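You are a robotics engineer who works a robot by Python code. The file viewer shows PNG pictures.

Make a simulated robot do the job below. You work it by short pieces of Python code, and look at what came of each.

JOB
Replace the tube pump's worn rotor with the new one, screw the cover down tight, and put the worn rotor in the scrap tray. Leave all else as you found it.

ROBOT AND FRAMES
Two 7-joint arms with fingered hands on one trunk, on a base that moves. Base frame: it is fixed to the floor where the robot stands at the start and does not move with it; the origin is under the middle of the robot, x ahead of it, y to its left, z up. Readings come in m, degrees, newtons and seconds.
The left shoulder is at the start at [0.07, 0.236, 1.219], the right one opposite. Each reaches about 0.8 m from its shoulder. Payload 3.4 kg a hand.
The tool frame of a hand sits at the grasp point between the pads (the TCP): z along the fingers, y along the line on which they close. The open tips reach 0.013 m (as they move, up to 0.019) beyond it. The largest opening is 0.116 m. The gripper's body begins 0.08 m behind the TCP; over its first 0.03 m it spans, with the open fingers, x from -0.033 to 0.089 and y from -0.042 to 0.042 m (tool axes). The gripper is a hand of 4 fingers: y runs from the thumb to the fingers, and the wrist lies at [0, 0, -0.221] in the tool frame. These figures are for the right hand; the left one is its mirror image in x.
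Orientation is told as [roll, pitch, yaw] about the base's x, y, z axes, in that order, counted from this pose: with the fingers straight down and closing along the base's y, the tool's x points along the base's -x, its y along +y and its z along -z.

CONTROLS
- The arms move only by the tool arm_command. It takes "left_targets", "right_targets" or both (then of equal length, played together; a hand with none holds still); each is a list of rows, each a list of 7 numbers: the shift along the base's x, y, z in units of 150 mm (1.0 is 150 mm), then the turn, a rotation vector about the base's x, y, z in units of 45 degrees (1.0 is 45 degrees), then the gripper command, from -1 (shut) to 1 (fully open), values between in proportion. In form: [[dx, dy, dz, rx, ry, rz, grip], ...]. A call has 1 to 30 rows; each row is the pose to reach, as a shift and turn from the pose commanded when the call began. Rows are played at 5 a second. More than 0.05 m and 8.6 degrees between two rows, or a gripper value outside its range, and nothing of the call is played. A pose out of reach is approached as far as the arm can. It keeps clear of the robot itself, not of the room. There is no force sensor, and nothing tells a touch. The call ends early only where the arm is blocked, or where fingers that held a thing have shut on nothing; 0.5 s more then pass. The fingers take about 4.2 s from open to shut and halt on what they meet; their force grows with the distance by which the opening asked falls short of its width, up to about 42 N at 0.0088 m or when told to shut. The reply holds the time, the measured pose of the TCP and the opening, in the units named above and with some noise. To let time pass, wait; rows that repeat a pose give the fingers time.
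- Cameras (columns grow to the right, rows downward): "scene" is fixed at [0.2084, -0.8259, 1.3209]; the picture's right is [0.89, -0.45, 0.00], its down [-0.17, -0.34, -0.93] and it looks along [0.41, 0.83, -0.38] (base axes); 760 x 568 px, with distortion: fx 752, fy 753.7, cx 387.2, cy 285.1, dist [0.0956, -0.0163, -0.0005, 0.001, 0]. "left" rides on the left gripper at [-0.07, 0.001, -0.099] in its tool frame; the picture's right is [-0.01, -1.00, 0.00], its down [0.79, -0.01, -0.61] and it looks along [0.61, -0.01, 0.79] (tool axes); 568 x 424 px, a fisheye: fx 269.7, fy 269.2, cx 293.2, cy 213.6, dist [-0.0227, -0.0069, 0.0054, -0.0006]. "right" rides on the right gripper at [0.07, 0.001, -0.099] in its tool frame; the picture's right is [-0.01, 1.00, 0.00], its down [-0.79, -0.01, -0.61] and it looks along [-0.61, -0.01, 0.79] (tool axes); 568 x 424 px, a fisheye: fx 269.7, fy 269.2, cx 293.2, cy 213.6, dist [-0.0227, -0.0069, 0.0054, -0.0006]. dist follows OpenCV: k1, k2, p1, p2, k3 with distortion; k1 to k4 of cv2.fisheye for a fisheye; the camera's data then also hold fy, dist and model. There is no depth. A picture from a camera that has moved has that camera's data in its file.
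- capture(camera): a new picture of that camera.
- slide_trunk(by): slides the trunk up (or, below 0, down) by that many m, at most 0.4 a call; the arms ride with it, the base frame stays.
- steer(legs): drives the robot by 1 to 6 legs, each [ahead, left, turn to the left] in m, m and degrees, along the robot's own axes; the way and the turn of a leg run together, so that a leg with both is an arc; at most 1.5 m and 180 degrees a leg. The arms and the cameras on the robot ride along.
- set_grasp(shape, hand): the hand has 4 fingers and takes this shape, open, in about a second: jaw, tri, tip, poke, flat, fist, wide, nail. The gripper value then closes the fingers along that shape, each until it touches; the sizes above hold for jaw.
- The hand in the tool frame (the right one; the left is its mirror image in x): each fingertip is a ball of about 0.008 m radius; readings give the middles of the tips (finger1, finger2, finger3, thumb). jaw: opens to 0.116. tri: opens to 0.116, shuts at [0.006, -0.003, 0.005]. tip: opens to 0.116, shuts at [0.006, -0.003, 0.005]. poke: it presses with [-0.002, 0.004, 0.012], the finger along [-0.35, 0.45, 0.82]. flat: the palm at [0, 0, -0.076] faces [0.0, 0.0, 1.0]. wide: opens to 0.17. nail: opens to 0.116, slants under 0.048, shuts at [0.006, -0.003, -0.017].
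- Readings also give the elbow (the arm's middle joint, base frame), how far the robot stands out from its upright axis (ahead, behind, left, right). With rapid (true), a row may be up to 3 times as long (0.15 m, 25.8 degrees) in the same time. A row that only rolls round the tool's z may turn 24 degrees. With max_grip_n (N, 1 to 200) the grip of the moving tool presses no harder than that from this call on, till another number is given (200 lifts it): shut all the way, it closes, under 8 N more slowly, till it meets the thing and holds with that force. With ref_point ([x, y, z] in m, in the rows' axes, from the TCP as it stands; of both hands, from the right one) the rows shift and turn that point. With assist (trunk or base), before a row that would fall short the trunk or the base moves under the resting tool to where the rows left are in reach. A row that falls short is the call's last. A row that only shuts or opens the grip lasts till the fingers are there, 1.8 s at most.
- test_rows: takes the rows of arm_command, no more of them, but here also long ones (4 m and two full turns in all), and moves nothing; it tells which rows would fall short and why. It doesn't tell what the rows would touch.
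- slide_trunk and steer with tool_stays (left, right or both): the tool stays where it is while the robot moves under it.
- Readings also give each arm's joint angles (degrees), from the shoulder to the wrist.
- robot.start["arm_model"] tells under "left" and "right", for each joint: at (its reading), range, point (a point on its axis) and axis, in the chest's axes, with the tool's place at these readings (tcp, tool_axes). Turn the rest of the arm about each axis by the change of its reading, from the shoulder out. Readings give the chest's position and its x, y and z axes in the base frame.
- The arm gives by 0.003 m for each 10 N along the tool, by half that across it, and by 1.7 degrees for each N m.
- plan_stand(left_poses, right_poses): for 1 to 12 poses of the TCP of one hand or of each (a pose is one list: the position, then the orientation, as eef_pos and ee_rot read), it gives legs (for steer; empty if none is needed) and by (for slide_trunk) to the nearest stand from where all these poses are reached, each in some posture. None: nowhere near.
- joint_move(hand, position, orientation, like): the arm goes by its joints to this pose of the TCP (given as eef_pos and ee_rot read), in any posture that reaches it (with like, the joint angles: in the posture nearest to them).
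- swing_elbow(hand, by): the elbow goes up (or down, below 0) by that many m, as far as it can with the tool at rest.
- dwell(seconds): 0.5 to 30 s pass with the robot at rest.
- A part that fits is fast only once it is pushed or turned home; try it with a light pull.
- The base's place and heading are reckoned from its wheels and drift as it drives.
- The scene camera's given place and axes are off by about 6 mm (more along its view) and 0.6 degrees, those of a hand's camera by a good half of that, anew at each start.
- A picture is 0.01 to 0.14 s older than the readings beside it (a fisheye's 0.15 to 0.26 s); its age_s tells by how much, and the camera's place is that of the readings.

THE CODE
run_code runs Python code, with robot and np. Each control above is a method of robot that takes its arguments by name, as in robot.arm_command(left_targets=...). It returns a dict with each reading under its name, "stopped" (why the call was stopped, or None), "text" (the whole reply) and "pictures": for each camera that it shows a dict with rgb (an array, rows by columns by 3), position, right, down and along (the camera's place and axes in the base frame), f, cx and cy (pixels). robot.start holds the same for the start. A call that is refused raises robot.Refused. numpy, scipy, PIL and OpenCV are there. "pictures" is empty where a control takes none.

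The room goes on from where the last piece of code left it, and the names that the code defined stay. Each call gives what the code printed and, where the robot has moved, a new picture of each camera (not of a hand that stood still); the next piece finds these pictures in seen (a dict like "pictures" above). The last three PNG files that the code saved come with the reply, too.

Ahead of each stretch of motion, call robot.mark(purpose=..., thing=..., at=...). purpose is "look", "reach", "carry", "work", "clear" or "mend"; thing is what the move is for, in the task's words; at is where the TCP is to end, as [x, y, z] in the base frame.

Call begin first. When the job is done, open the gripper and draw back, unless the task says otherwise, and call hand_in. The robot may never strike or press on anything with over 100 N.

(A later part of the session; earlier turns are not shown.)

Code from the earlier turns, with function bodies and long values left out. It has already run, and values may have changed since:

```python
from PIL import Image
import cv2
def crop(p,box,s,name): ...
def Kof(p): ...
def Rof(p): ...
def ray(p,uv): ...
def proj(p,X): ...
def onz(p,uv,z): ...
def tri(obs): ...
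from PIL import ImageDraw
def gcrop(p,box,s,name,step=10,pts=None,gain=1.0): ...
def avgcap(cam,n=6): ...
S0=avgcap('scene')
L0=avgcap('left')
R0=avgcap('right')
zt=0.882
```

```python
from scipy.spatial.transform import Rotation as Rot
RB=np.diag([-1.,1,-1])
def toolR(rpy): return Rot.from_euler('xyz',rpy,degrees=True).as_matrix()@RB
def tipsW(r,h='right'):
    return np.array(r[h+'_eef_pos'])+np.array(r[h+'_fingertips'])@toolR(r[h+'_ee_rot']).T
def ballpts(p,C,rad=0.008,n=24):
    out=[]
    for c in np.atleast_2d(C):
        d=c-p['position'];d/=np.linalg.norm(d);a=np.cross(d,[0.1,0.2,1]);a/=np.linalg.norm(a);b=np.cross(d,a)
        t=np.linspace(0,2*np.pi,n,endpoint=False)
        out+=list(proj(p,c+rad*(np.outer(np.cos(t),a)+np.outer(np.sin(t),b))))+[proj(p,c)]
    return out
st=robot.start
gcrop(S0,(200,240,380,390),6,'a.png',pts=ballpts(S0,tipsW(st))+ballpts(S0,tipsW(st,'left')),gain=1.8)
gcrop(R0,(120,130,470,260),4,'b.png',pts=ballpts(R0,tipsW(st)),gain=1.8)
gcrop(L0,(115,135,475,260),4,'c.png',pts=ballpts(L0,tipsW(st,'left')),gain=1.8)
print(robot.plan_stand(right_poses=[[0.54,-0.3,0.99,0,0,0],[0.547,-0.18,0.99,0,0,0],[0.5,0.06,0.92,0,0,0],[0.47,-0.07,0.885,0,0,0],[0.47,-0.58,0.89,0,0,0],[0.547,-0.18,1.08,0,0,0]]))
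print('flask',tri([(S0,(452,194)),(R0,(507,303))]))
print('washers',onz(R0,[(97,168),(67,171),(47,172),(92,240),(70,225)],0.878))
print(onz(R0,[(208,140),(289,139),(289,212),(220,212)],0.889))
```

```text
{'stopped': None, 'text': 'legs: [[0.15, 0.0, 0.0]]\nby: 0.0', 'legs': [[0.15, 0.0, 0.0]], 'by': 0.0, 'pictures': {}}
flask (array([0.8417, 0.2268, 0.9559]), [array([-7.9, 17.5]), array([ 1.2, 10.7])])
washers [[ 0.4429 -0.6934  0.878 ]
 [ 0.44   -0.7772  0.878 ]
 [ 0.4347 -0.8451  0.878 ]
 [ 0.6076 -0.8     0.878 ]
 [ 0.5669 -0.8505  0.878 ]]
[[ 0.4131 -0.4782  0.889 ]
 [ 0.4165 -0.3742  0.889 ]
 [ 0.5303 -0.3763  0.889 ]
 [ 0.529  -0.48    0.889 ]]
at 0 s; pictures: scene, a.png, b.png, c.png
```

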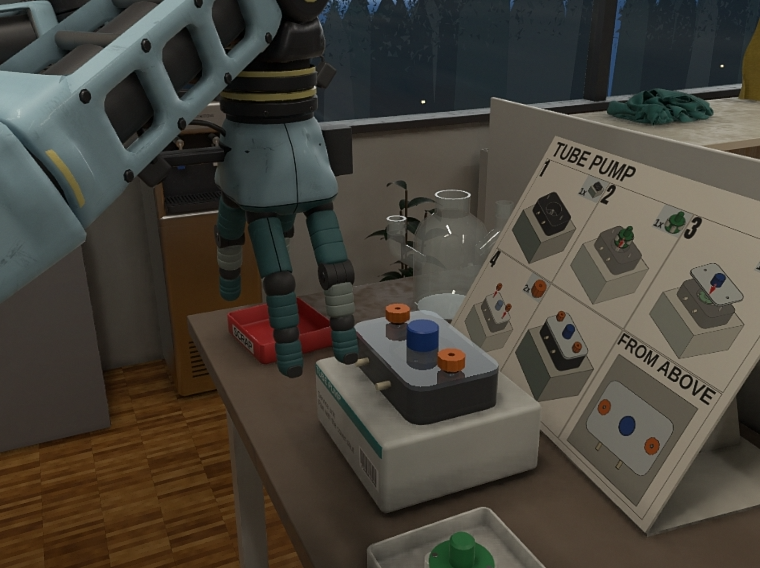

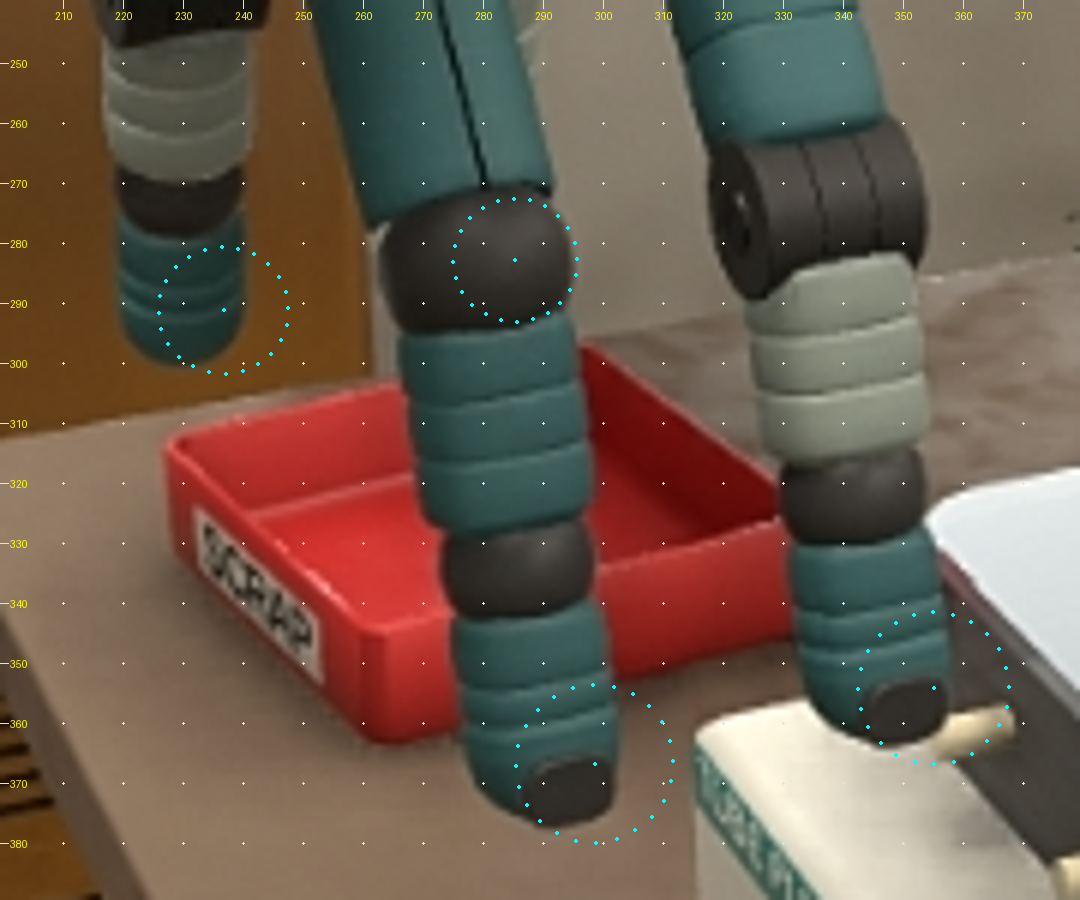

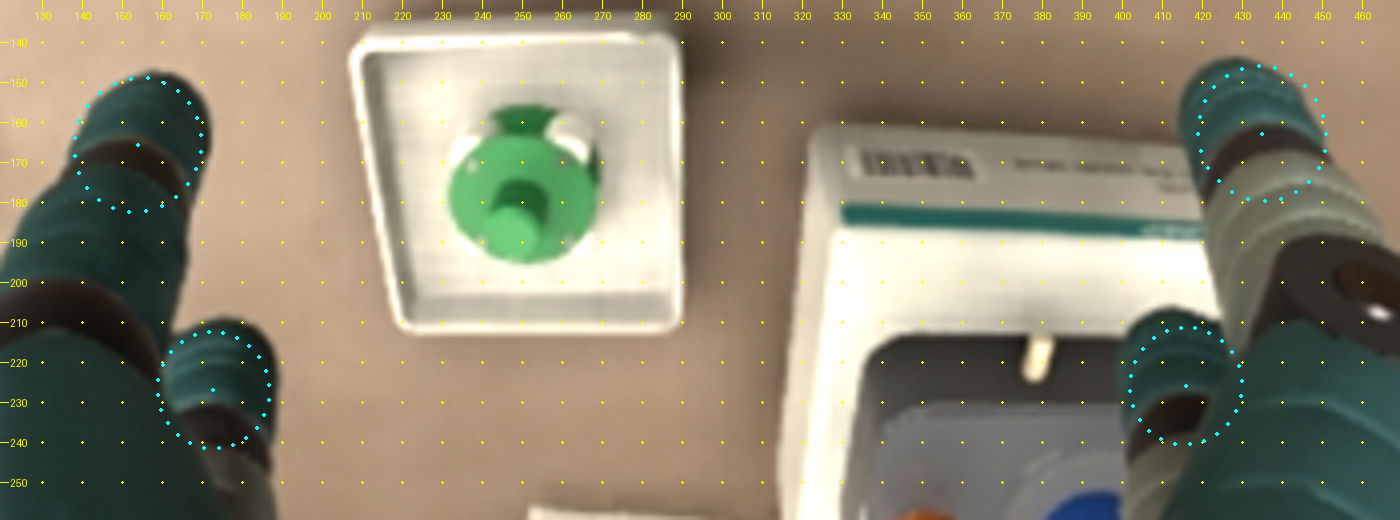

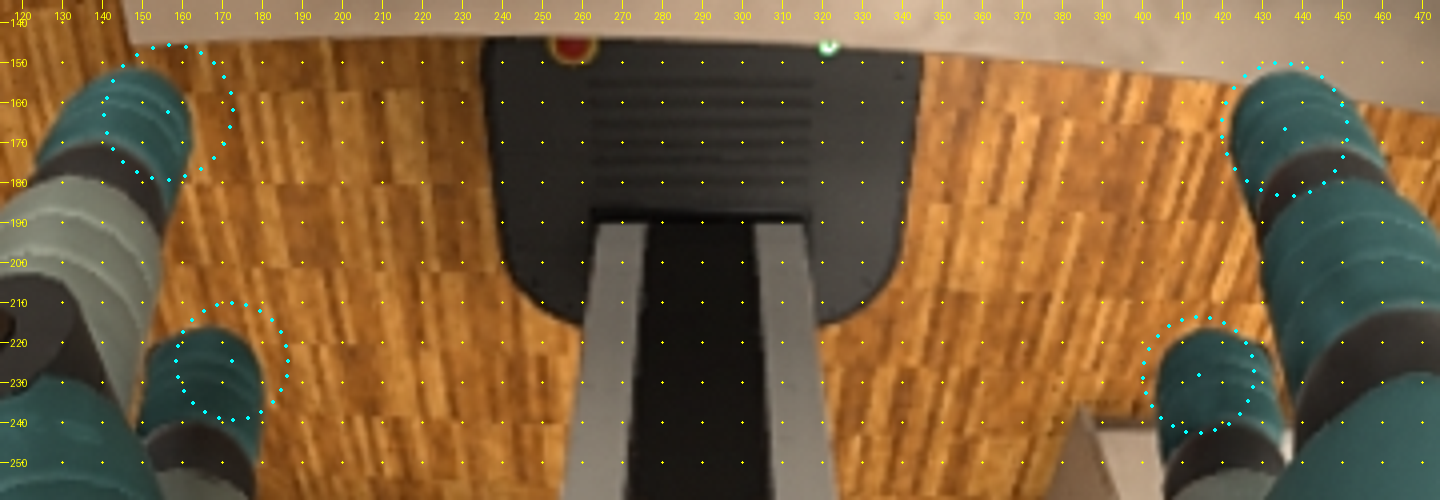

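```python
poses=[[0.54,-0.3,0.99],[0.547,-0.18,0.99],[0.5,0.06,0.92],[0.48,0.05,0.92],[0.47,-0.07,0.885],[0.47,-0.58,0.89],[0.547,-0.18,1.08],[0.547,-0.18,1.05],[0.472,-0.428,0.91]]
for p in poses:
    print(p,robot.plan_stand(right_poses=[p+[0,0,0]])['text'].replace('\n',' '))
    d=(np.array(p)-st['right_eef_pos'])/0.15
    print('   ',robot.test_rows(right_targets=[list(d)+[0,0,0,1]])['text'])
```

```text
[0.54, -0.3, 0.99] legs: [[0.075, 0.0, 0.0]] by: 0.0
    every row is in reach
right fingertips at the last pose, as now bent (base frame): [[0.52, -0.234, 0.985], [0.558, -0.234, 0.985], [0.558, -0.366, 0.985], [0.52, -0.366, 0.985]]
[0.547, -0.18, 0.99] legs: [[0.075, 0.0, 0.0]] by: 0.0
    every row is in reach
right fingertips at the last pose, as now bent (base frame): [[0.527, -0.114, 0.985], [0.565, -0.114, 0.985], [0.565, -0.246, 0.985], [0.527, -0.246, 0.985]]
[0.5, 0.06, 0.92] legs: [[0.15, 0.0, 0.0]] by: 0.0
    right hand would fall short: row 1 (row 1: the arm would meet the other arm; short by 0.178 m and 0.0 degrees; the last pose is in reach with the trunk moved by 0.1 m; with assist the robot looks for a place from which the rows are in reach)
right fingertips at the last pose, as now bent (base frame): [[0.48, 0.126, 0.915], [0.518, 0.126, 0.915], [0.518, -0.006, 0.915], [0.48, -0.006, 0.915]]
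[0.48, 0.05, 0.92] legs: [[0.075, 0.075, 0.0]] by: 0.0
    right hand would fall short: row 1 (row 1: the arm would meet the other arm; short by 0.165 m and 0.0 degrees; the last pose is in reach with the trunk moved by 0.1 m; with assist the robot looks for a place from which the rows are in reach)
right fingertips at the last pose, as now bent (base frame): [[0.46, 0.116, 0.915], [0.498, 0.116, 0.915], [0.498, -0.016, 0.915], [0.46, -0.016, 0.915]]
[0.47, -0.07, 0.885] legs: [[0.0, 0.075, 0.0]] by: 0.0
    right hand would fall short: row 1 (row 1: the arm would meet the other arm; short by 0.062 m and 0.0 degrees; the last pose is in reach with the trunk moved by 0.1 m; with assist the robot looks for a place from which the rows are in reach)
right fingertips at the last pose, as now bent (base frame): [[0.45, -0.004, 0.88], [0.488, -0.004, 0.88], [0.488, -0.136, 0.88], [0.45, -0.136, 0.88]]
[0.47, -0.58, 0.89] legs: [[0.075, -0.075, 0.0]] by: 0.0
    every row is in reach
right fingertips at the last pose, as now bent (base frame): [[0.45, -0.514, 0.885], [0.488, -0.514, 0.885], [0.488, -0.646, 0.885], [0.45, -0.646, 0.885]]
[0.547, -0.18, 1.08] legs: [[0.075, 0.0, 0.0]] by: 0.0
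    every row is in reach
right fingertips at the last pose, as now bent (base frame): [[0.527, -0.114, 1.075], [0.565, -0.114, 1.075], [0.565, -0.246, 1.075], [0.527, -0.246, 1.075]]
[0.547, -0.18, 1.05] legs: [[0.075, 0.0, 0.0]] by: 0.0
    every row is in reach
right fingertips at the last pose, as now bent (base frame): [[0.527, -0.114, 1.045], [0.565, -0.114, 1.045], [0.565, -0.246, 1.045], [0.527, -0.246, 1.045]]
[0.472, -0.428, 0.91] legs: [] by: 0.0
    every row is in reach
right fingertips at the last pose, as now bent (base frame): [[0.452, -0.362, 0.905], [0.49, -0.362, 0.905], [0.49, -0.494, 0.905], [0.452, -0.494, 0.905]]
at 0 s; pictures: scene
```

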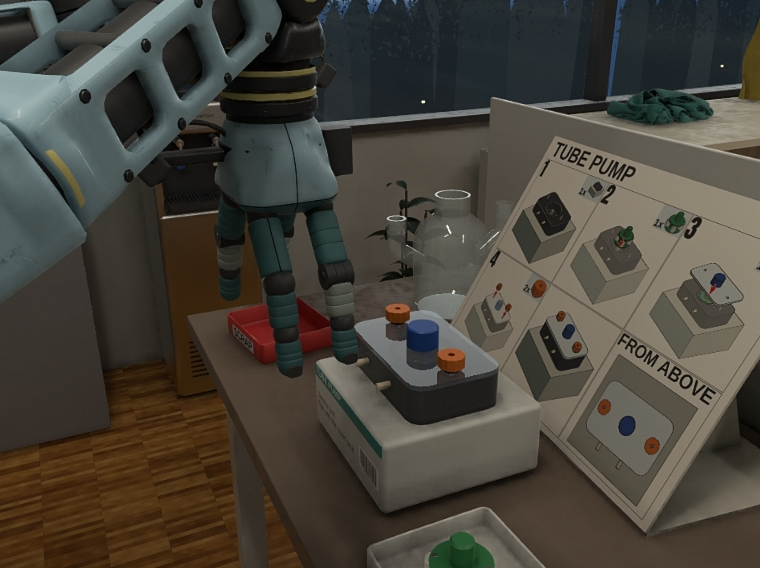

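```python
CMD={'right':dict(p=np.array(st['right_eef_pos']),yaw=0.,g=1.),'left':dict(p=np.array(st['left_eef_pos']),yaw=0.,g=1.)}
LAST=[st]
def show(r,h='right'):
    LAST[0]=r
    print('t',r['time_s'],'stopped',r['stopped'],'pos',r[h+'_eef_pos'],'rot',r[h+'_ee_rot'],'w',r[h+'_gripper_width'],'\n  tips',np.array(r[h+'_fingertips']).tolist(),'\n  q',r[h+'_joint angles'],'chest',r['chest position'],'cmd',CMD[h])
robot.mark(purpose='reach',thing="the cover's near thumb nut",at=[0.538,-0.301,1.04])
r=robot.set_grasp(shape='tri',hand='right'); print(r['text'])
```

```text
time_s: 0.9
left_eef_pos: [0.4696, -0.0064, 1.1017]
left_ee_rot: [0.1, 0.1, 0.0]
left_gripper_width: 0.1158
left_shape: jaw
left_fingertips: [[-0.0194, 0.0656, 0.0053], [0.0186, 0.0668, 0.0053], [0.0193, -0.0655, 0.0049], [-0.0189, -0.0666, 0.0049]]
left_joint angles: [96.3, 11.7, -79.0, 81.2, -85.8, 103.0, -19.5]
left_elbow: [0.3417, 0.2611, 1.2547]
right_eef_pos: [0.3615, -0.3689, 1.1052]
right_ee_rot: [0.1, 0.1, 0.0]
right_gripper_width: 0.1158
right_shape: tri
right_fingertips: [[0.0192, 0.0666, 0.0044], [-0.0194, 0.0664, 0.0044], [-0.0192, -0.0663, 0.005], [0.0187, -0.066, 0.005]]
right_joint angles: [35.8, 81.5, -11.5, 120.9, -83.0, 114.6, 125.9]
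right_elbow: [0.1201, -0.5067, 1.1978]
trunk travel left (down, up): [-0.725, 0.215]
robot x, y, heading: [0.0018, 0.0004, 0.3]
stands out: [0.565, 0.263, 0.328, 0.576]
chest position: [0.0035, -0.0018, 1.2186]
chest axes: [[1.0, 0.0, -0.0025], [0.0, 1.0, 0.0015], [0.0025, -0.0015, 1.0]]
at 1 s; pictures: scene
```

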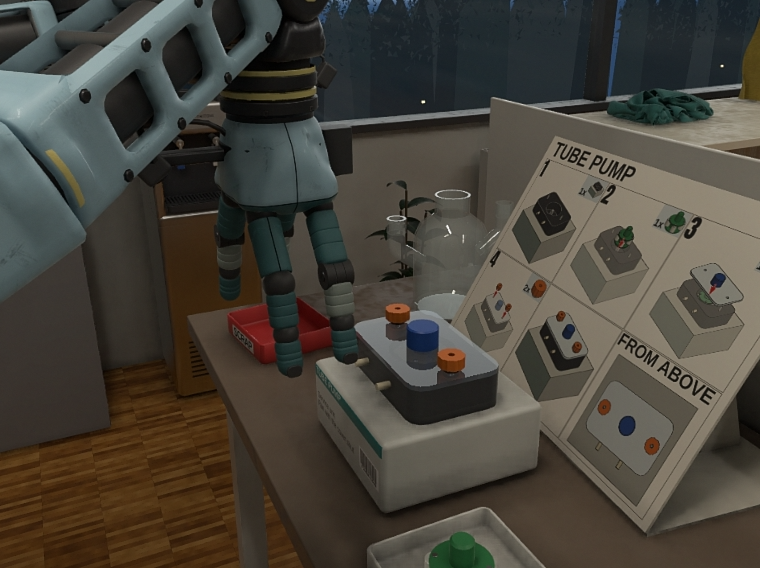

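```python
def G(w): return float(np.clip(2*w/0.116-1,-1,1))
def path(h,wps,vmax=0.035,wmax=8.0,n=None,ease=True,blend=0.0):
    """wps: list of (pos|None,yaw|None,g|None) -> list of absolute (p,yaw,g)"""
    c=CMD[h]; pts=[np.r_[c['p'],c['yaw'],c['g']]]
    for p,y,g in wps:
        l=pts[-1]; pts.append(np.r_[l[:3] if p is None else p, l[3] if y is None else y, l[4] if g is None else g])
    pts=np.array(pts)
    seg=np.maximum(np.maximum(np.linalg.norm(np.diff(pts[:,:3],axis=0),axis=1)/vmax,np.abs(np.diff(pts[:,3]))/wmax),1e-3)
    s=np.r_[0,np.cumsum(seg)]
    N=max(int(np.ceil(s[-1]))+(2 if ease else 0),n or 1)
    w=np.ones(N)
    if ease and N>=4: w[0]=0.4;w[-1]=0.3;w[1]=0.8;w[-2]=0.7
    u=np.cumsum(w)/w.sum()*s[-1]
    return np.stack([np.interp(u,s,pts[:,k]) for k in range(5)],1)
def torows(h,A):
    c=CMD[h]
    return [[float(x) for x in (a[:3]-c['p'])/0.15]+[0.,0.,float((a[3]-c['yaw'])/45),float(np.clip(a[4],-1,1))] for a in A]
def play(A,h='right',B=None,quiet=False,**kw):
    for i in range(0,len(A),30):
        a=A[i:i+30]; args={h+'_targets':torows(h,a)}
        if B is not None: b=B[i:i+30]; args['left_targets']=torows('left',b)
        r=robot.arm_command(**args,**kw)
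        CMD[h]=dict(p=a[-1,:3].copy(),yaw=a[-1,3],g=a[-1,4])
        if B is not None: CMD['left']=dict(p=b[-1,:3].copy(),yaw=b[-1,3],g=b[-1,4])
        LAST[0]=r
        if r['stopped']:
            print(r['text']); raise RuntimeError('stopped: '+str(r['stopped']))
    if not quiet: show(r,h)
    return r
def go(wps,h='right',vmax=0.035,wmax=8.0,n=None,ease=True,**kw):
    return play(path(h,wps,vmax,wmax,n,ease),h,**kw)
A=path('right',[([0.538,-0.301,1.045],-30,G(0.05))],n=12)
B=path('left',[([0.45,0.27,1.12],45,1)],n=12)
print(len(A),len(B),robot.test_rows(right_targets=torows('right',A),left_targets=torows('left',B))['text'])
r=play(A,B=B); print(r['text']); print(r['pictures'].keys())
```

```text
12 12 every row is in reach
left fingertips at the last pose, as now bent (base frame): [[0.416, 0.332, 1.115], [0.389, 0.305, 1.115], [0.482, 0.211, 1.115], [0.509, 0.238, 1.115]]
right fingertips at the last pose, as now bent (base frame): [[0.553, -0.234, 1.04], [0.586, -0.253, 1.04], [0.52, -0.367, 1.04], [0.487, -0.348, 1.04]]
t 4.6 stopped None pos [0.5372, -0.3008, 1.0435] rot [-0.2, -0.1, -30.1] w 0.0501 
  tips [[0.0186, 0.0329, 0.005], [-0.0193, 0.0336, 0.0051], [-0.0192, -0.0325, 0.0047], [0.0192, -0.0329, 0.0048]] 
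  q [78.2, 49.0, -64.0, 83.0, -100.4, 105.7, 150.9] chest [0.0035, -0.0011, 1.2181] cmd {'p': array([ 0.538, -0.301,  1.045]), 'yaw': np.float64(-30.0), 'g': np.float64(-0.13793103448275856)}
time_s: 4.6
left_eef_pos: [0.4488, 0.2716, 1.1188]
left_ee_rot: [-0.1, 0.2, 44.8]
left_gripper_width: 0.1158
left_shape: jaw
left_fingertips: [[-0.0194, 0.0656, 0.0053], [0.0186, 0.0668, 0.0053], [0.0193, -0.0655, 0.0049], [-0.0189, -0.0666, 0.0049]]
left_joint angles: [99.2, 60.7, -79.0, 105.1, -80.3, 106.9, 1.1]
left_elbow: [0.2265, 0.4635, 1.2501]
right_eef_pos: [0.5372, -0.3008, 1.0435]
right_ee_rot: [-0.2, -0.1, -30.1]
right_gripper_width: 0.0501
right_shape: tri
right_fingertips: [[0.0186, 0.0329, 0.005], [-0.0193, 0.0336, 0.0051], [-0.0192, -0.0325, 0.0047], [0.0192, -0.0329, 0.0048]]
right_joint angles: [78.2, 49.0, -64.0, 83.0, -100.4, 105.7, 150.9]
right_elbow: [0.2665, -0.426, 1.1895]
left joints allow a turn about the tool's z of: [170.0, -170.0]
right joints allow a turn about the tool's z of: [20.0, -320.0]
trunk travel left (down, up): [-0.725, 0.215]
robot x, y, heading: [0.0018, 0.0004, 0.3]
stands out: [0.594, 0.263, 0.53, 0.498]
chest position: [0.0035, -0.0011, 1.2181]
chest axes: [[1.0, 0.0, -0.0029], [0.0, 1.0, 0.0], [0.0029, 0.0, 1.0]]
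dict_keys([])
at 5 s; pictures: scene, right, left
```

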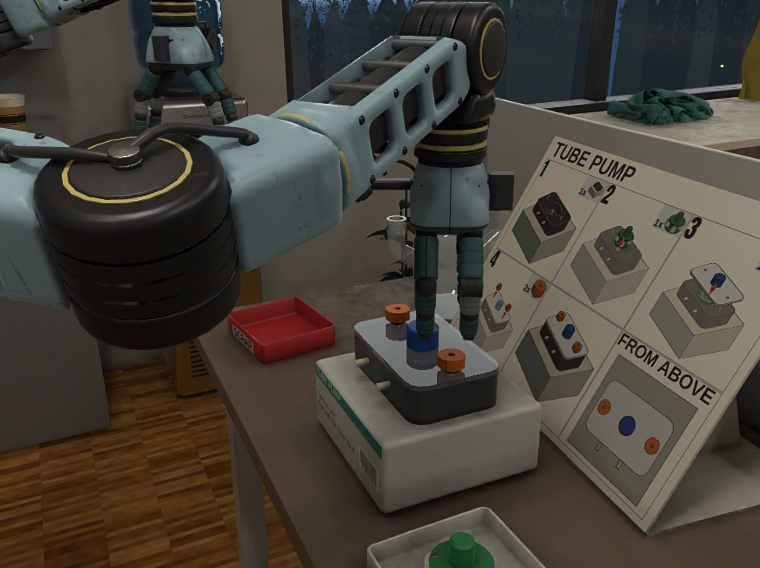

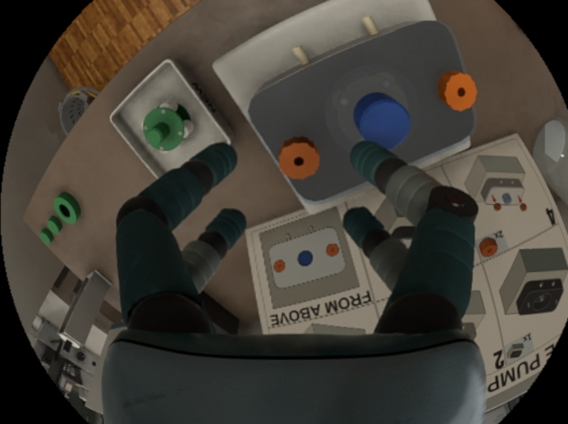

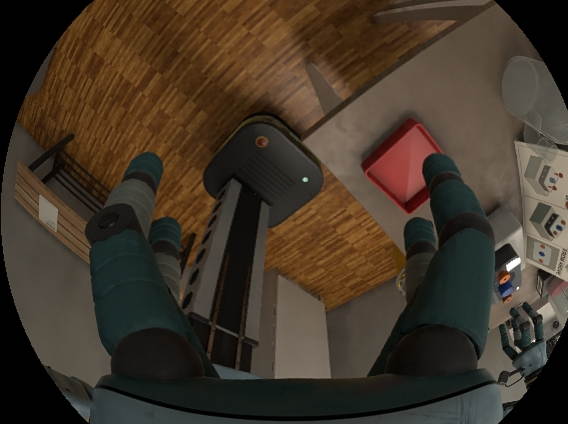

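```python
S1=avgcap('scene');R1=avgcap('right',8); r1=r
gcrop(R1,(265,125,335,195),14,'a.png',gain=1.6)
gcrop(R1,(315,55,490,160),7,'b.png',gain=1.6)
gcrop(R1,(100,50,250,190),7,'c.png',gain=1.6)
print({k:R1[k] for k in ['position','right','down','along']})
print(robot.capture(camera='right').keys())
```

```text
{'position': array([ 0.477 , -0.264 ,  1.1422]), 'right': array([ 0.5098,  0.8603, -0.0023]), 'down': array([ 0.6843, -0.4038,  0.6072]), 'along': array([ 0.5214, -0.3111, -0.7946])}
dict_keys(['stopped', 'text', 'taken', 'pictures'])
at 5 s; pictures: a.png, b.png, c.png
```

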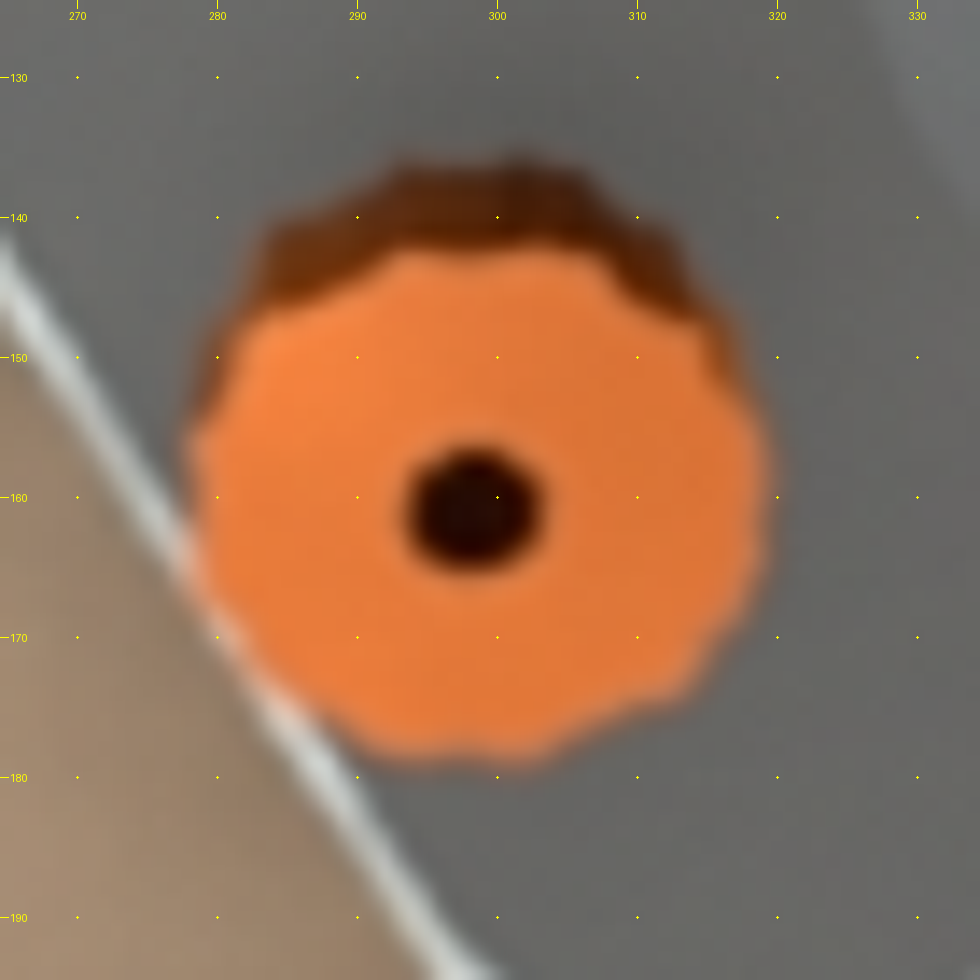

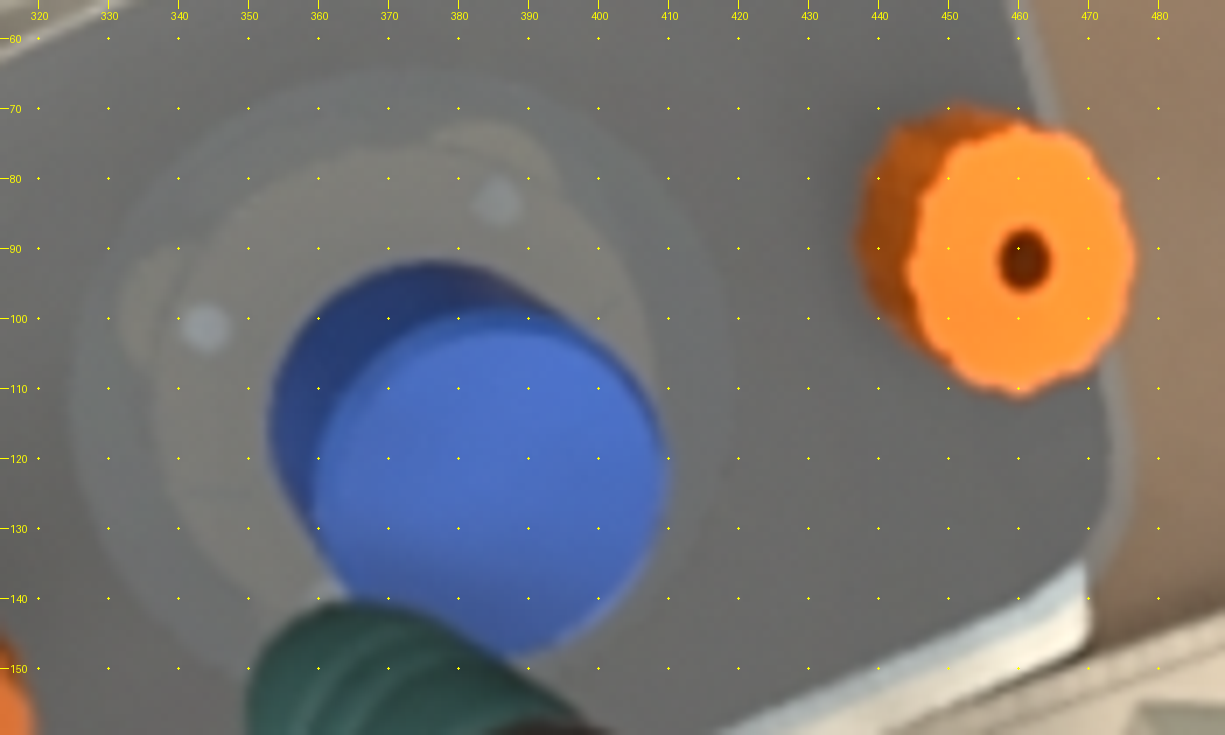

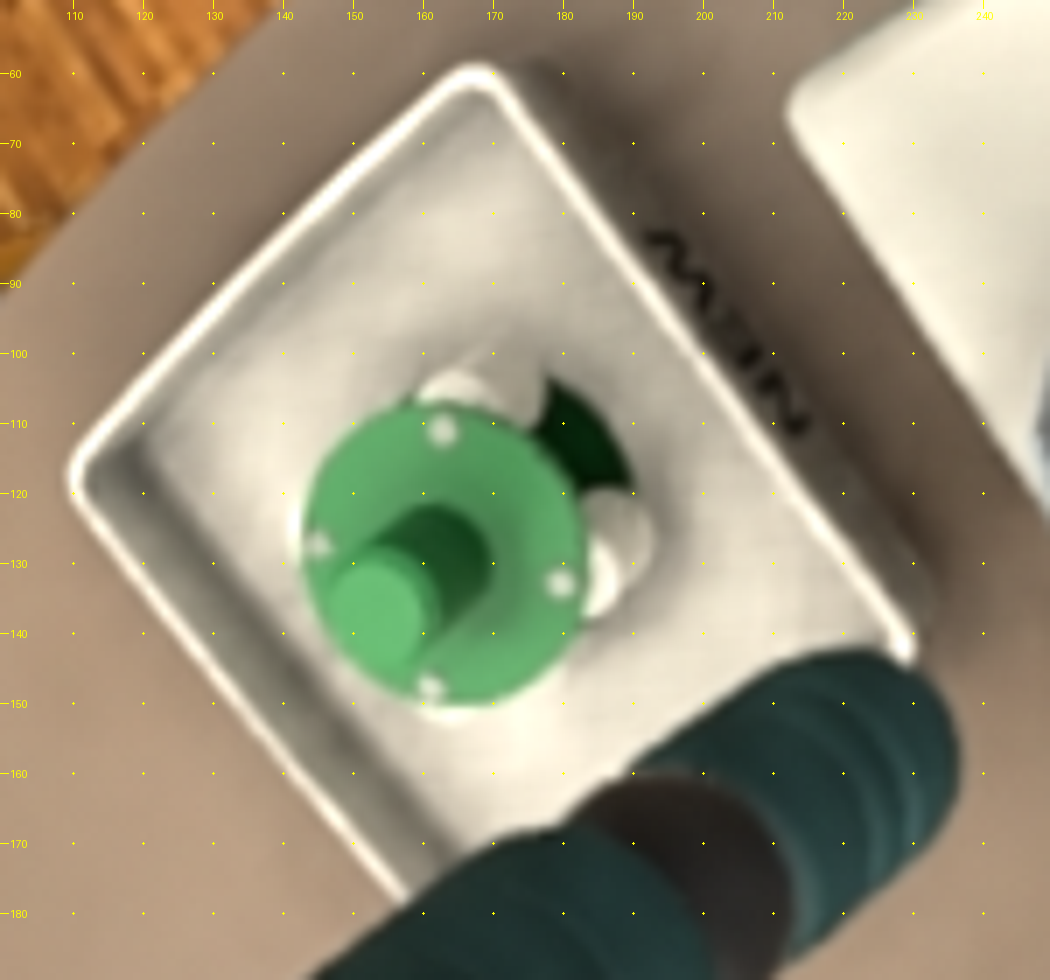

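```python
gcrop(S1,(400,280,500,385),10,'a.png',pts=ballpts(S1,tipsW(r1)),gain=1.8)
gcrop(R1,(185,125,405,255),6,'b.png',pts=ballpts(R1,tipsW(r1)),gain=1.8)
gcrop(S1,(120,60,260,150),8,'c.png',pts=ballpts(S1,tipsW(r1,'left')),gain=1.8)
print(proj(S1,tipsW(r1)),proj(R1,tipsW(r1)),proj(S0,tipsW(st)),proj(R0,tipsW(st)))
```

```text
[[432.7329 302.2764]
 [473.186  303.0254]
 [476.4941 333.1269]
 [431.6014 332.2471]] [[366.0388 163.6432]
 [356.9262 229.2305]
 [229.4132 230.6089]
 [216.228  164.142 ]] [[236.7871 291.2273]
 [285.4056 282.875 ]
 [355.1144 354.2027]
 [298.6444 366.751 ]] [[435.0791 162.9186]
 [415.9798 226.0326]
 [172.8511 227.0387]
 [153.9373 165.7089]]
at 5 s; pictures: a.png, b.png, c.png
```

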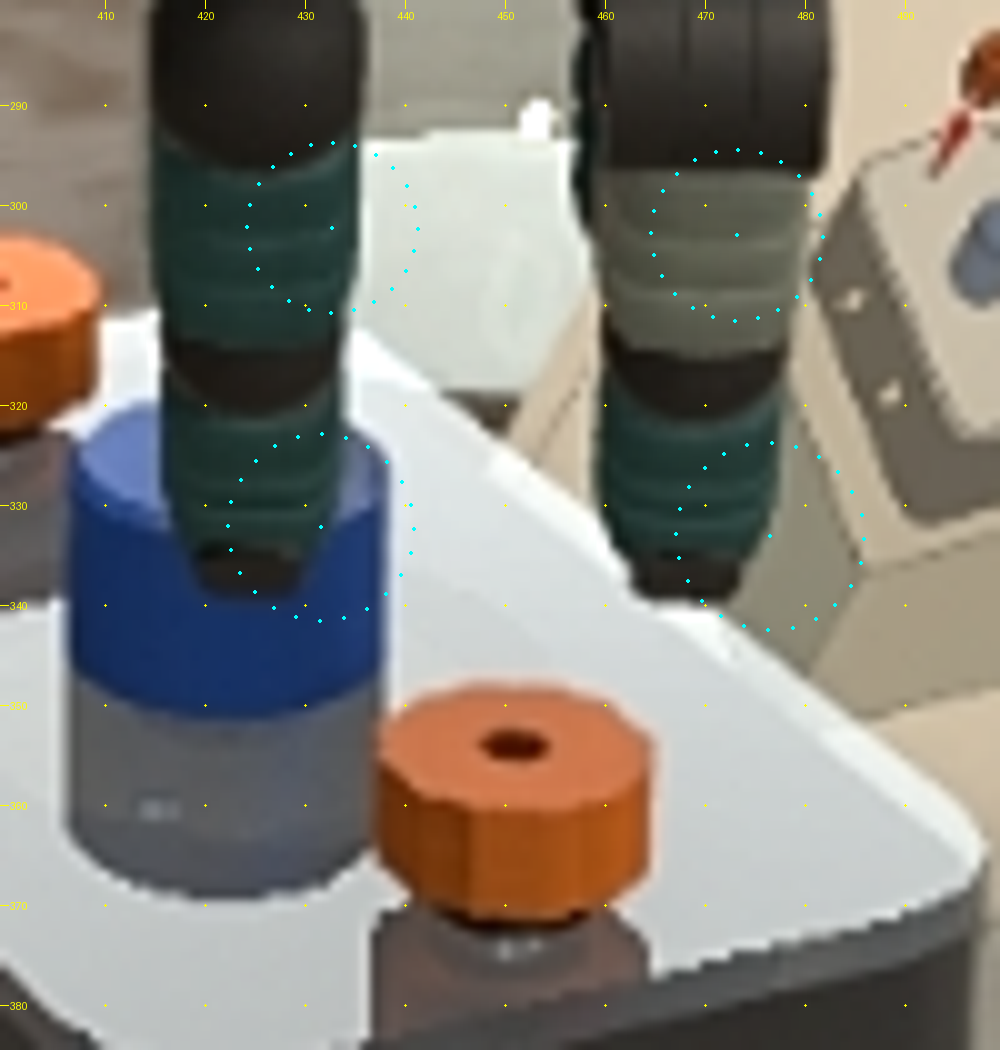

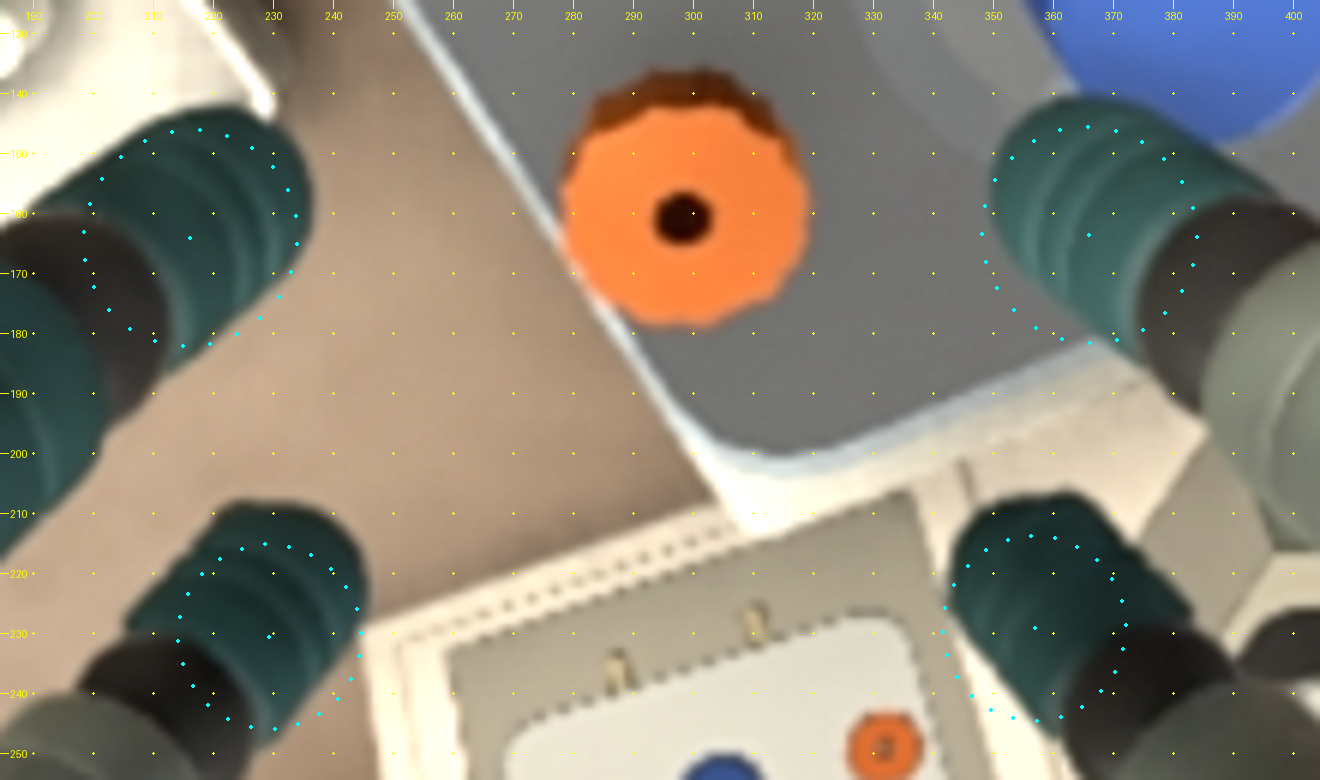

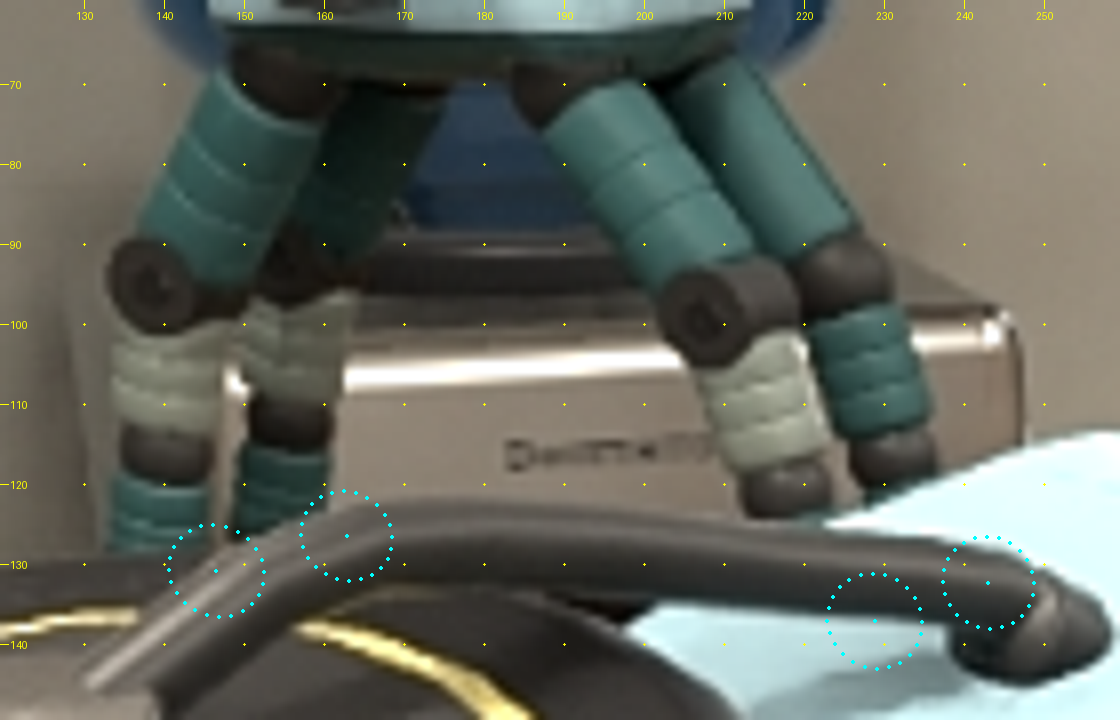

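```python
from scipy.optimize import least_squares
CAL={'scene':np.zeros(6),'right':np.zeros(6),'left':np.zeros(6)}
def corr(p,c,dv=None):
    q=dict(p); R=Rof(p); U,_,Vt=np.linalg.svd(R); R=U@Vt
    q['position']=p['position']+R@c[:3]
    R2=R@Rot.from_rotvec(c[3:]).as_matrix()
    if dv is not None:
        q['position']=q['position']+dv[:3]; R2=Rot.from_rotvec(dv[3:]).as_matrix()@R2
    q['right'],q['down'],q['along']=R2.T
    return q
VIEWS={'S':('scene',S0),'R0':('right',R0),'R1':('right',R1),'L0':('left',L0)}
OBS={'nutR':{'S':(450.8,354.1),'R0':(350.8,271.0),'L0':(561.7,99.5),'R1':(298.3,160.9)},
'nutL':{'S':(397.2,307.8),'L0':(499,64.4),'R1':(460.9,91.7)},
'knob':{'S':(422.3,325.8),'L0':(538.1,83.8),'R1':(385.2,124.8)},
'rtop':{'S':(461.6,539.3),'R0':(247,188.3),'L0':(552,137),'R1':(153,138)},
'pinA':{'S':(434.2,554.2),'R0':(260.5,169.5),'R1':(162.8,111)},
'pinB':{'R0':(262,190.3),'R1':(179.7,133)},
'pinC':{'S':(488.5,567),'R0':(239.8,190.2),'R1':(161,147.7)},
'pinD':{'R0':(237.4,170.8),'R1':(145.1,127.3)},
'opin1':{'L0':(509.8,86.3),'R1':(385.5,83.3)},
}
KNOWN=[('S',tipsW(st)[0],(229.5,289.8),1.5),('S',tipsW(st)[2],(345.5,351.3),1.5),('S',tipsW(st)[3],(289.3,364),1.5),
('S',tipsW(r1)[2],(468,330),1.),('S',tipsW(r1)[3],(424.5,329.8),1.)]
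KNOWN+=[('R1',X,uv,2.5) for X,uv in zip(tipsW(r1),[(367.5,158.5),(358,222.5),(230.5,224),(219,160)])]
KNOWN+=[('R0',X,uv,3) for X,uv in zip(tipsW(st),[(431,161),(414,221),(174.3,224),(156,164.2)])]
def bundle():
    names=list(OBS); vs=[v for v in VIEWS if v!='S']
    X0=[tri([(corr(VIEWS[v][1],CAL[VIEWS[v][0]]),uv) for v,uv in OBS[n].items()])[0] for n in names]
    def unpack(x):
        c={'scene':x[0:6],'right':x[6:12],'left':x[12:18]}
        dv={v:x[18+6*i:24+6*i] for i,v in enumerate(vs)}; dv['S']=None
        cams={v:corr(p,c[k],dv[v]) for v,(k,p) in VIEWS.items()}
        return c,dv,cams,x[18+6*len(vs):].reshape(-1,3)
    def res(x):
        c,dv,cams,X=unpack(x); o=[]
        o+=list(c['scene']/np.r_[.004,.004,.007,[np.radians(.4)]*3])
        for k in['right','left']: o+=list(c[k]/np.r_[.002,.002,.003,[np.radians(.25)]*3])
        for v in vs: o+=list(dv[v]/np.r_[[.0004]*3,[np.radians(.08)]*3])
        for n,P in zip(names,X):
            for v,uv in OBS[n].items(): o+=list((proj(cams[v],P)-uv)/(0.8 if v[0]=='L' else 0.4))
        for v,P,uv,s in KNOWN: o+=list((proj(cams[v],P)-uv)/s)
        return np.array(o)
    s=least_squares(res,np.r_[CAL['scene'],CAL['right'],CAL['left'],np.zeros(6*len(vs)),np.ravel(X0)],x_scale=0.001)
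    c,dv,cams,X=unpack(s.x); CAL.update(c)
    sd=np.sqrt(np.diag(np.linalg.inv(s.jac.T@s.jac)))[18+6*len(vs):].reshape(-1,3)
    print('cost',s.cost,len(s.fun)-len(s.x)); 
    for k in c: print(k,c[k][:3]*1000,np.degrees(c[k][3:]))
    for n,P,e in zip(names,X,sd): print(n,P,e*1000,{v:np.round(proj(cams[v],P)-uv,1).tolist() for v,uv in OBS[n].items()})
    return dict(zip(names,X)),cams
PT,CAMS=bundle()
S=CAMS['S'];C1=CAMS['R1']
z=PT['nutR'][2]
e=onz(C1,[(277.8,157),(319.2,163.5),(302,142),(294,178.8)],z);print('nut dia',np.linalg.norm(e[0]-e[1]),np.linalg.norm(e[2]-e[3]))
e=onz(S,[(437,354.1),(465,354.1)],z);print('nut dia S',np.linalg.norm(e[0]-e[1]))
e=onz(C1,[(293.5,161),(303.2,161)],z);print('hole',np.linalg.norm(e[0]-e[1]))
e=onz(S,[(406.2,326.5),(438.3,326.5)],PT['knob'][2]);print('knob dia S',np.linalg.norm(e[0]-e[1]))
e=onz(S,[(449,540),(474.3,540)],PT['rtop'][2]);print('stem dia S',np.linalg.norm(e[0]-e[1]))
def zat(p,uv,xy):
    d=ray(p,uv); t=np.dot(np.array(xy)-p['position'][:2],d[:2])/np.dot(d[:2],d[:2]); return p['position'][2]+t*d[2]
hd=PT['nutR'][:2]-S['position'][:2];hd/=np.linalg.norm(hd)
print('nut top front',zat(S,(451,360.5),PT['nutR'][:2]-hd*.0125),'bottom',zat(S,(451,371.5),PT['nutR'][:2]-hd*.0125),'knob base',zat(S,(422,351.4),PT['knob'][:2]-hd*.016))
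```

```text
cost 13.616874940070941 51
scene [ 5.27   -0.296  -0.6334] [-0.2477  0.0721  0.3176]
right [-0.3122  2.6346 -1.5813] [-0.0108  0.0826  0.1098]
left [0.2395 1.1741 3.3154] [-0.1044 -0.0075  0.0195]
nutR [ 0.5431 -0.3     0.9961] [0.5654 0.5375 0.7324] {'S': [-0.4, 0.0], 'R0': [0.0, -0.2], 'L0': [-0.3, -0.6], 'R1': [-0.1, 0.3]}
nutL [ 0.5474 -0.1851  0.9962] [0.7276 0.9254 0.9654] {'S': [0.1, 0.1], 'L0': [0.1, 0.3], 'R1': [0.1, -0.0]}
knob [ 0.5452 -0.2429  1.0002] [0.6309 0.6569 0.8394] {'S': [-0.0, 0.1], 'L0': [-0.2, 0.5], 'R1': [0.1, 0.1]}
rtop [ 0.4773 -0.4296  0.9099] [0.7229 0.7581 1.0205] {'S': [0.3, -0.1], 'R0': [0.1, -0.0], 'L0': [0.4, -0.0], 'R1': [-0.1, -0.4]}
pinA [ 0.462  -0.4132  0.8884] [0.7608 0.7907 1.0993] {'S': [-0.2, 0.1], 'R0': [-0.3, 0.4], 'R1': [0.2, -0.1]}
pinB [ 0.4931 -0.4128  0.8905] [0.8375 0.9008 1.4907] {'R0': [0.0, -0.0], 'R1': [-0.0, 0.0]}
pinC [ 0.4929 -0.4447  0.8889] [0.8083 0.8166 1.1649] {'S': [-0.1, -0.0], 'R0': [0.0, -0.2], 'R1': [0.1, 0.3]}
pinD [ 0.4621 -0.4443  0.8884] [0.8655 0.9487 1.5312] {'R0': [0.1, -0.1], 'R1': [-0.0, 0.2]}
opin1 [ 0.5303 -0.2266  0.9736] [0.7038 0.7515 1.3444] {'L0': [-0.0, 0.0], 'R1': [0.0, 0.0]}
nut dia 0.025844648275206206 0.02589143466276237
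nut dia S 0.025880278654809723
hole 0.0059543213104142146
knob dia S 0.03166509929738157
stem dia S 0.019773484143389308
nut top front 0.996121553370325 bottom 0.9848089184408937 knob base 0.9802696231576201
at 5 s; pictures: none, as the robot has not moved
```

```python
PAIR={'A':np.array([0.019,0,0]),'B':np.array([-0.0192,0.0003,0]),'C':np.zeros(3)}
BIAS=np.array([-0.0006,0.0002,-0.0012])   # measured - commanded
def off(pair,yaw): return toolR([0,0,yaw])@PAIR[pair]
def ppath(pair,wps,**kw):
    c=CMD['right']; sv=c['p'].copy(); c['p']=sv+off(pair,c['yaw'])
    try: A=path('right',[(None if p is None else np.array(p)-BIAS,y,g) for p,y,g in wps],**kw)
    finally: c['p']=sv
    for a in A: a[:3]-=off(pair,a[3])
    return A
def chain(*segs):
    sv=dict(CMD['right']); out=[]
    try:
        for pair,wps,kw in segs:
            A=ppath(pair,wps,**kw); out.append(A); CMD['right']=dict(p=A[-1,:3].copy(),yaw=A[-1,3],g=A[-1,4])
    finally: CMD['right']=sv
    return np.vstack(out)
def pinch(r,pair):
    T=tipsW(r); return {'A':(T[0]+T[3])/2,'B':(T[1]+T[2])/2,'C':T.mean(0)}[pair]
NR=PT['nutR'].copy();NL=PT['nutL'].copy();KN=PT['knob'].copy()
# lean of the last finger link
Rt=toolR(r1['right_ee_rot']);o=Rt.T@(C1['position']-r1['right_eef_pos'])
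for uv in [(367.5,158.5),(393,177),(219,160),(193,179)]:
    d=Rt.T@ray(C1,uv);print(o+d*(0.019-o[0])/d[0])
for uv in [(358,222.5),(230.5,224)]:
    d=Rt.T@ray(C1,uv);print(o+d*(-0.019-o[0])/d[0])
robot.mark(purpose='reach',thing="the cover's near thumb nut",at=list(np.r_[NR[:2],0.9965]-off('B',-22)))
A=chain(('B',[([NR[0],NR[1],1.02],-22,G(0.038))],dict(n=4,ease=False)),('B',[([NR[0],NR[1],0.9965],None,None)],dict(n=4)))
r=play(A); print(pinch(r,'B'))
def look(n=5):
    return corr(avgcap('scene',n),CAL['scene']),corr(avgcap('right',n),CAL['right'])
Sx,Rx=look()
gcrop(Sx,(370,290,500,400),8,'a.png',pts=ballpts(Sx,tipsW(r)),gain=1.8)
gcrop(Rx,(195,125,405,275),6,'b.png',pts=ballpts(Rx,tipsW(r))+[proj(Rx,NR)],gain=1.6)
```

```text
[0.019  0.0334 0.0028]
[ 0.019   0.0401 -0.0134]
[ 0.019  -0.0319  0.0029]
[ 0.019  -0.039  -0.0133]
[-0.019   0.0343  0.0049]
[-0.019  -0.0324  0.0048]
t 7.1 stopped None pos [0.5248, -0.2935, 0.9964] rot [0.0, 0.0, -21.9] w 0.0372 
  tips [[0.0193, 0.0268, 0.005], [-0.0187, 0.0274, 0.0053], [-0.0192, -0.0265, 0.0052], [0.0185, -0.0265, 0.0043]] 
  q [72.6, 51.5, -65.5, 88.1, -101.3, 100.0, 145.1] chest [0.0035, -0.0011, 1.2181] cmd {'p': array([ 0.5258, -0.2933,  0.9977]), 'yaw': np.float64(-22.0), 'g': np.float64(-0.3448275862068966)}
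[ 0.5426 -0.3002  0.9911]
at 7 s; pictures: scene, right, a.png, b.png
```

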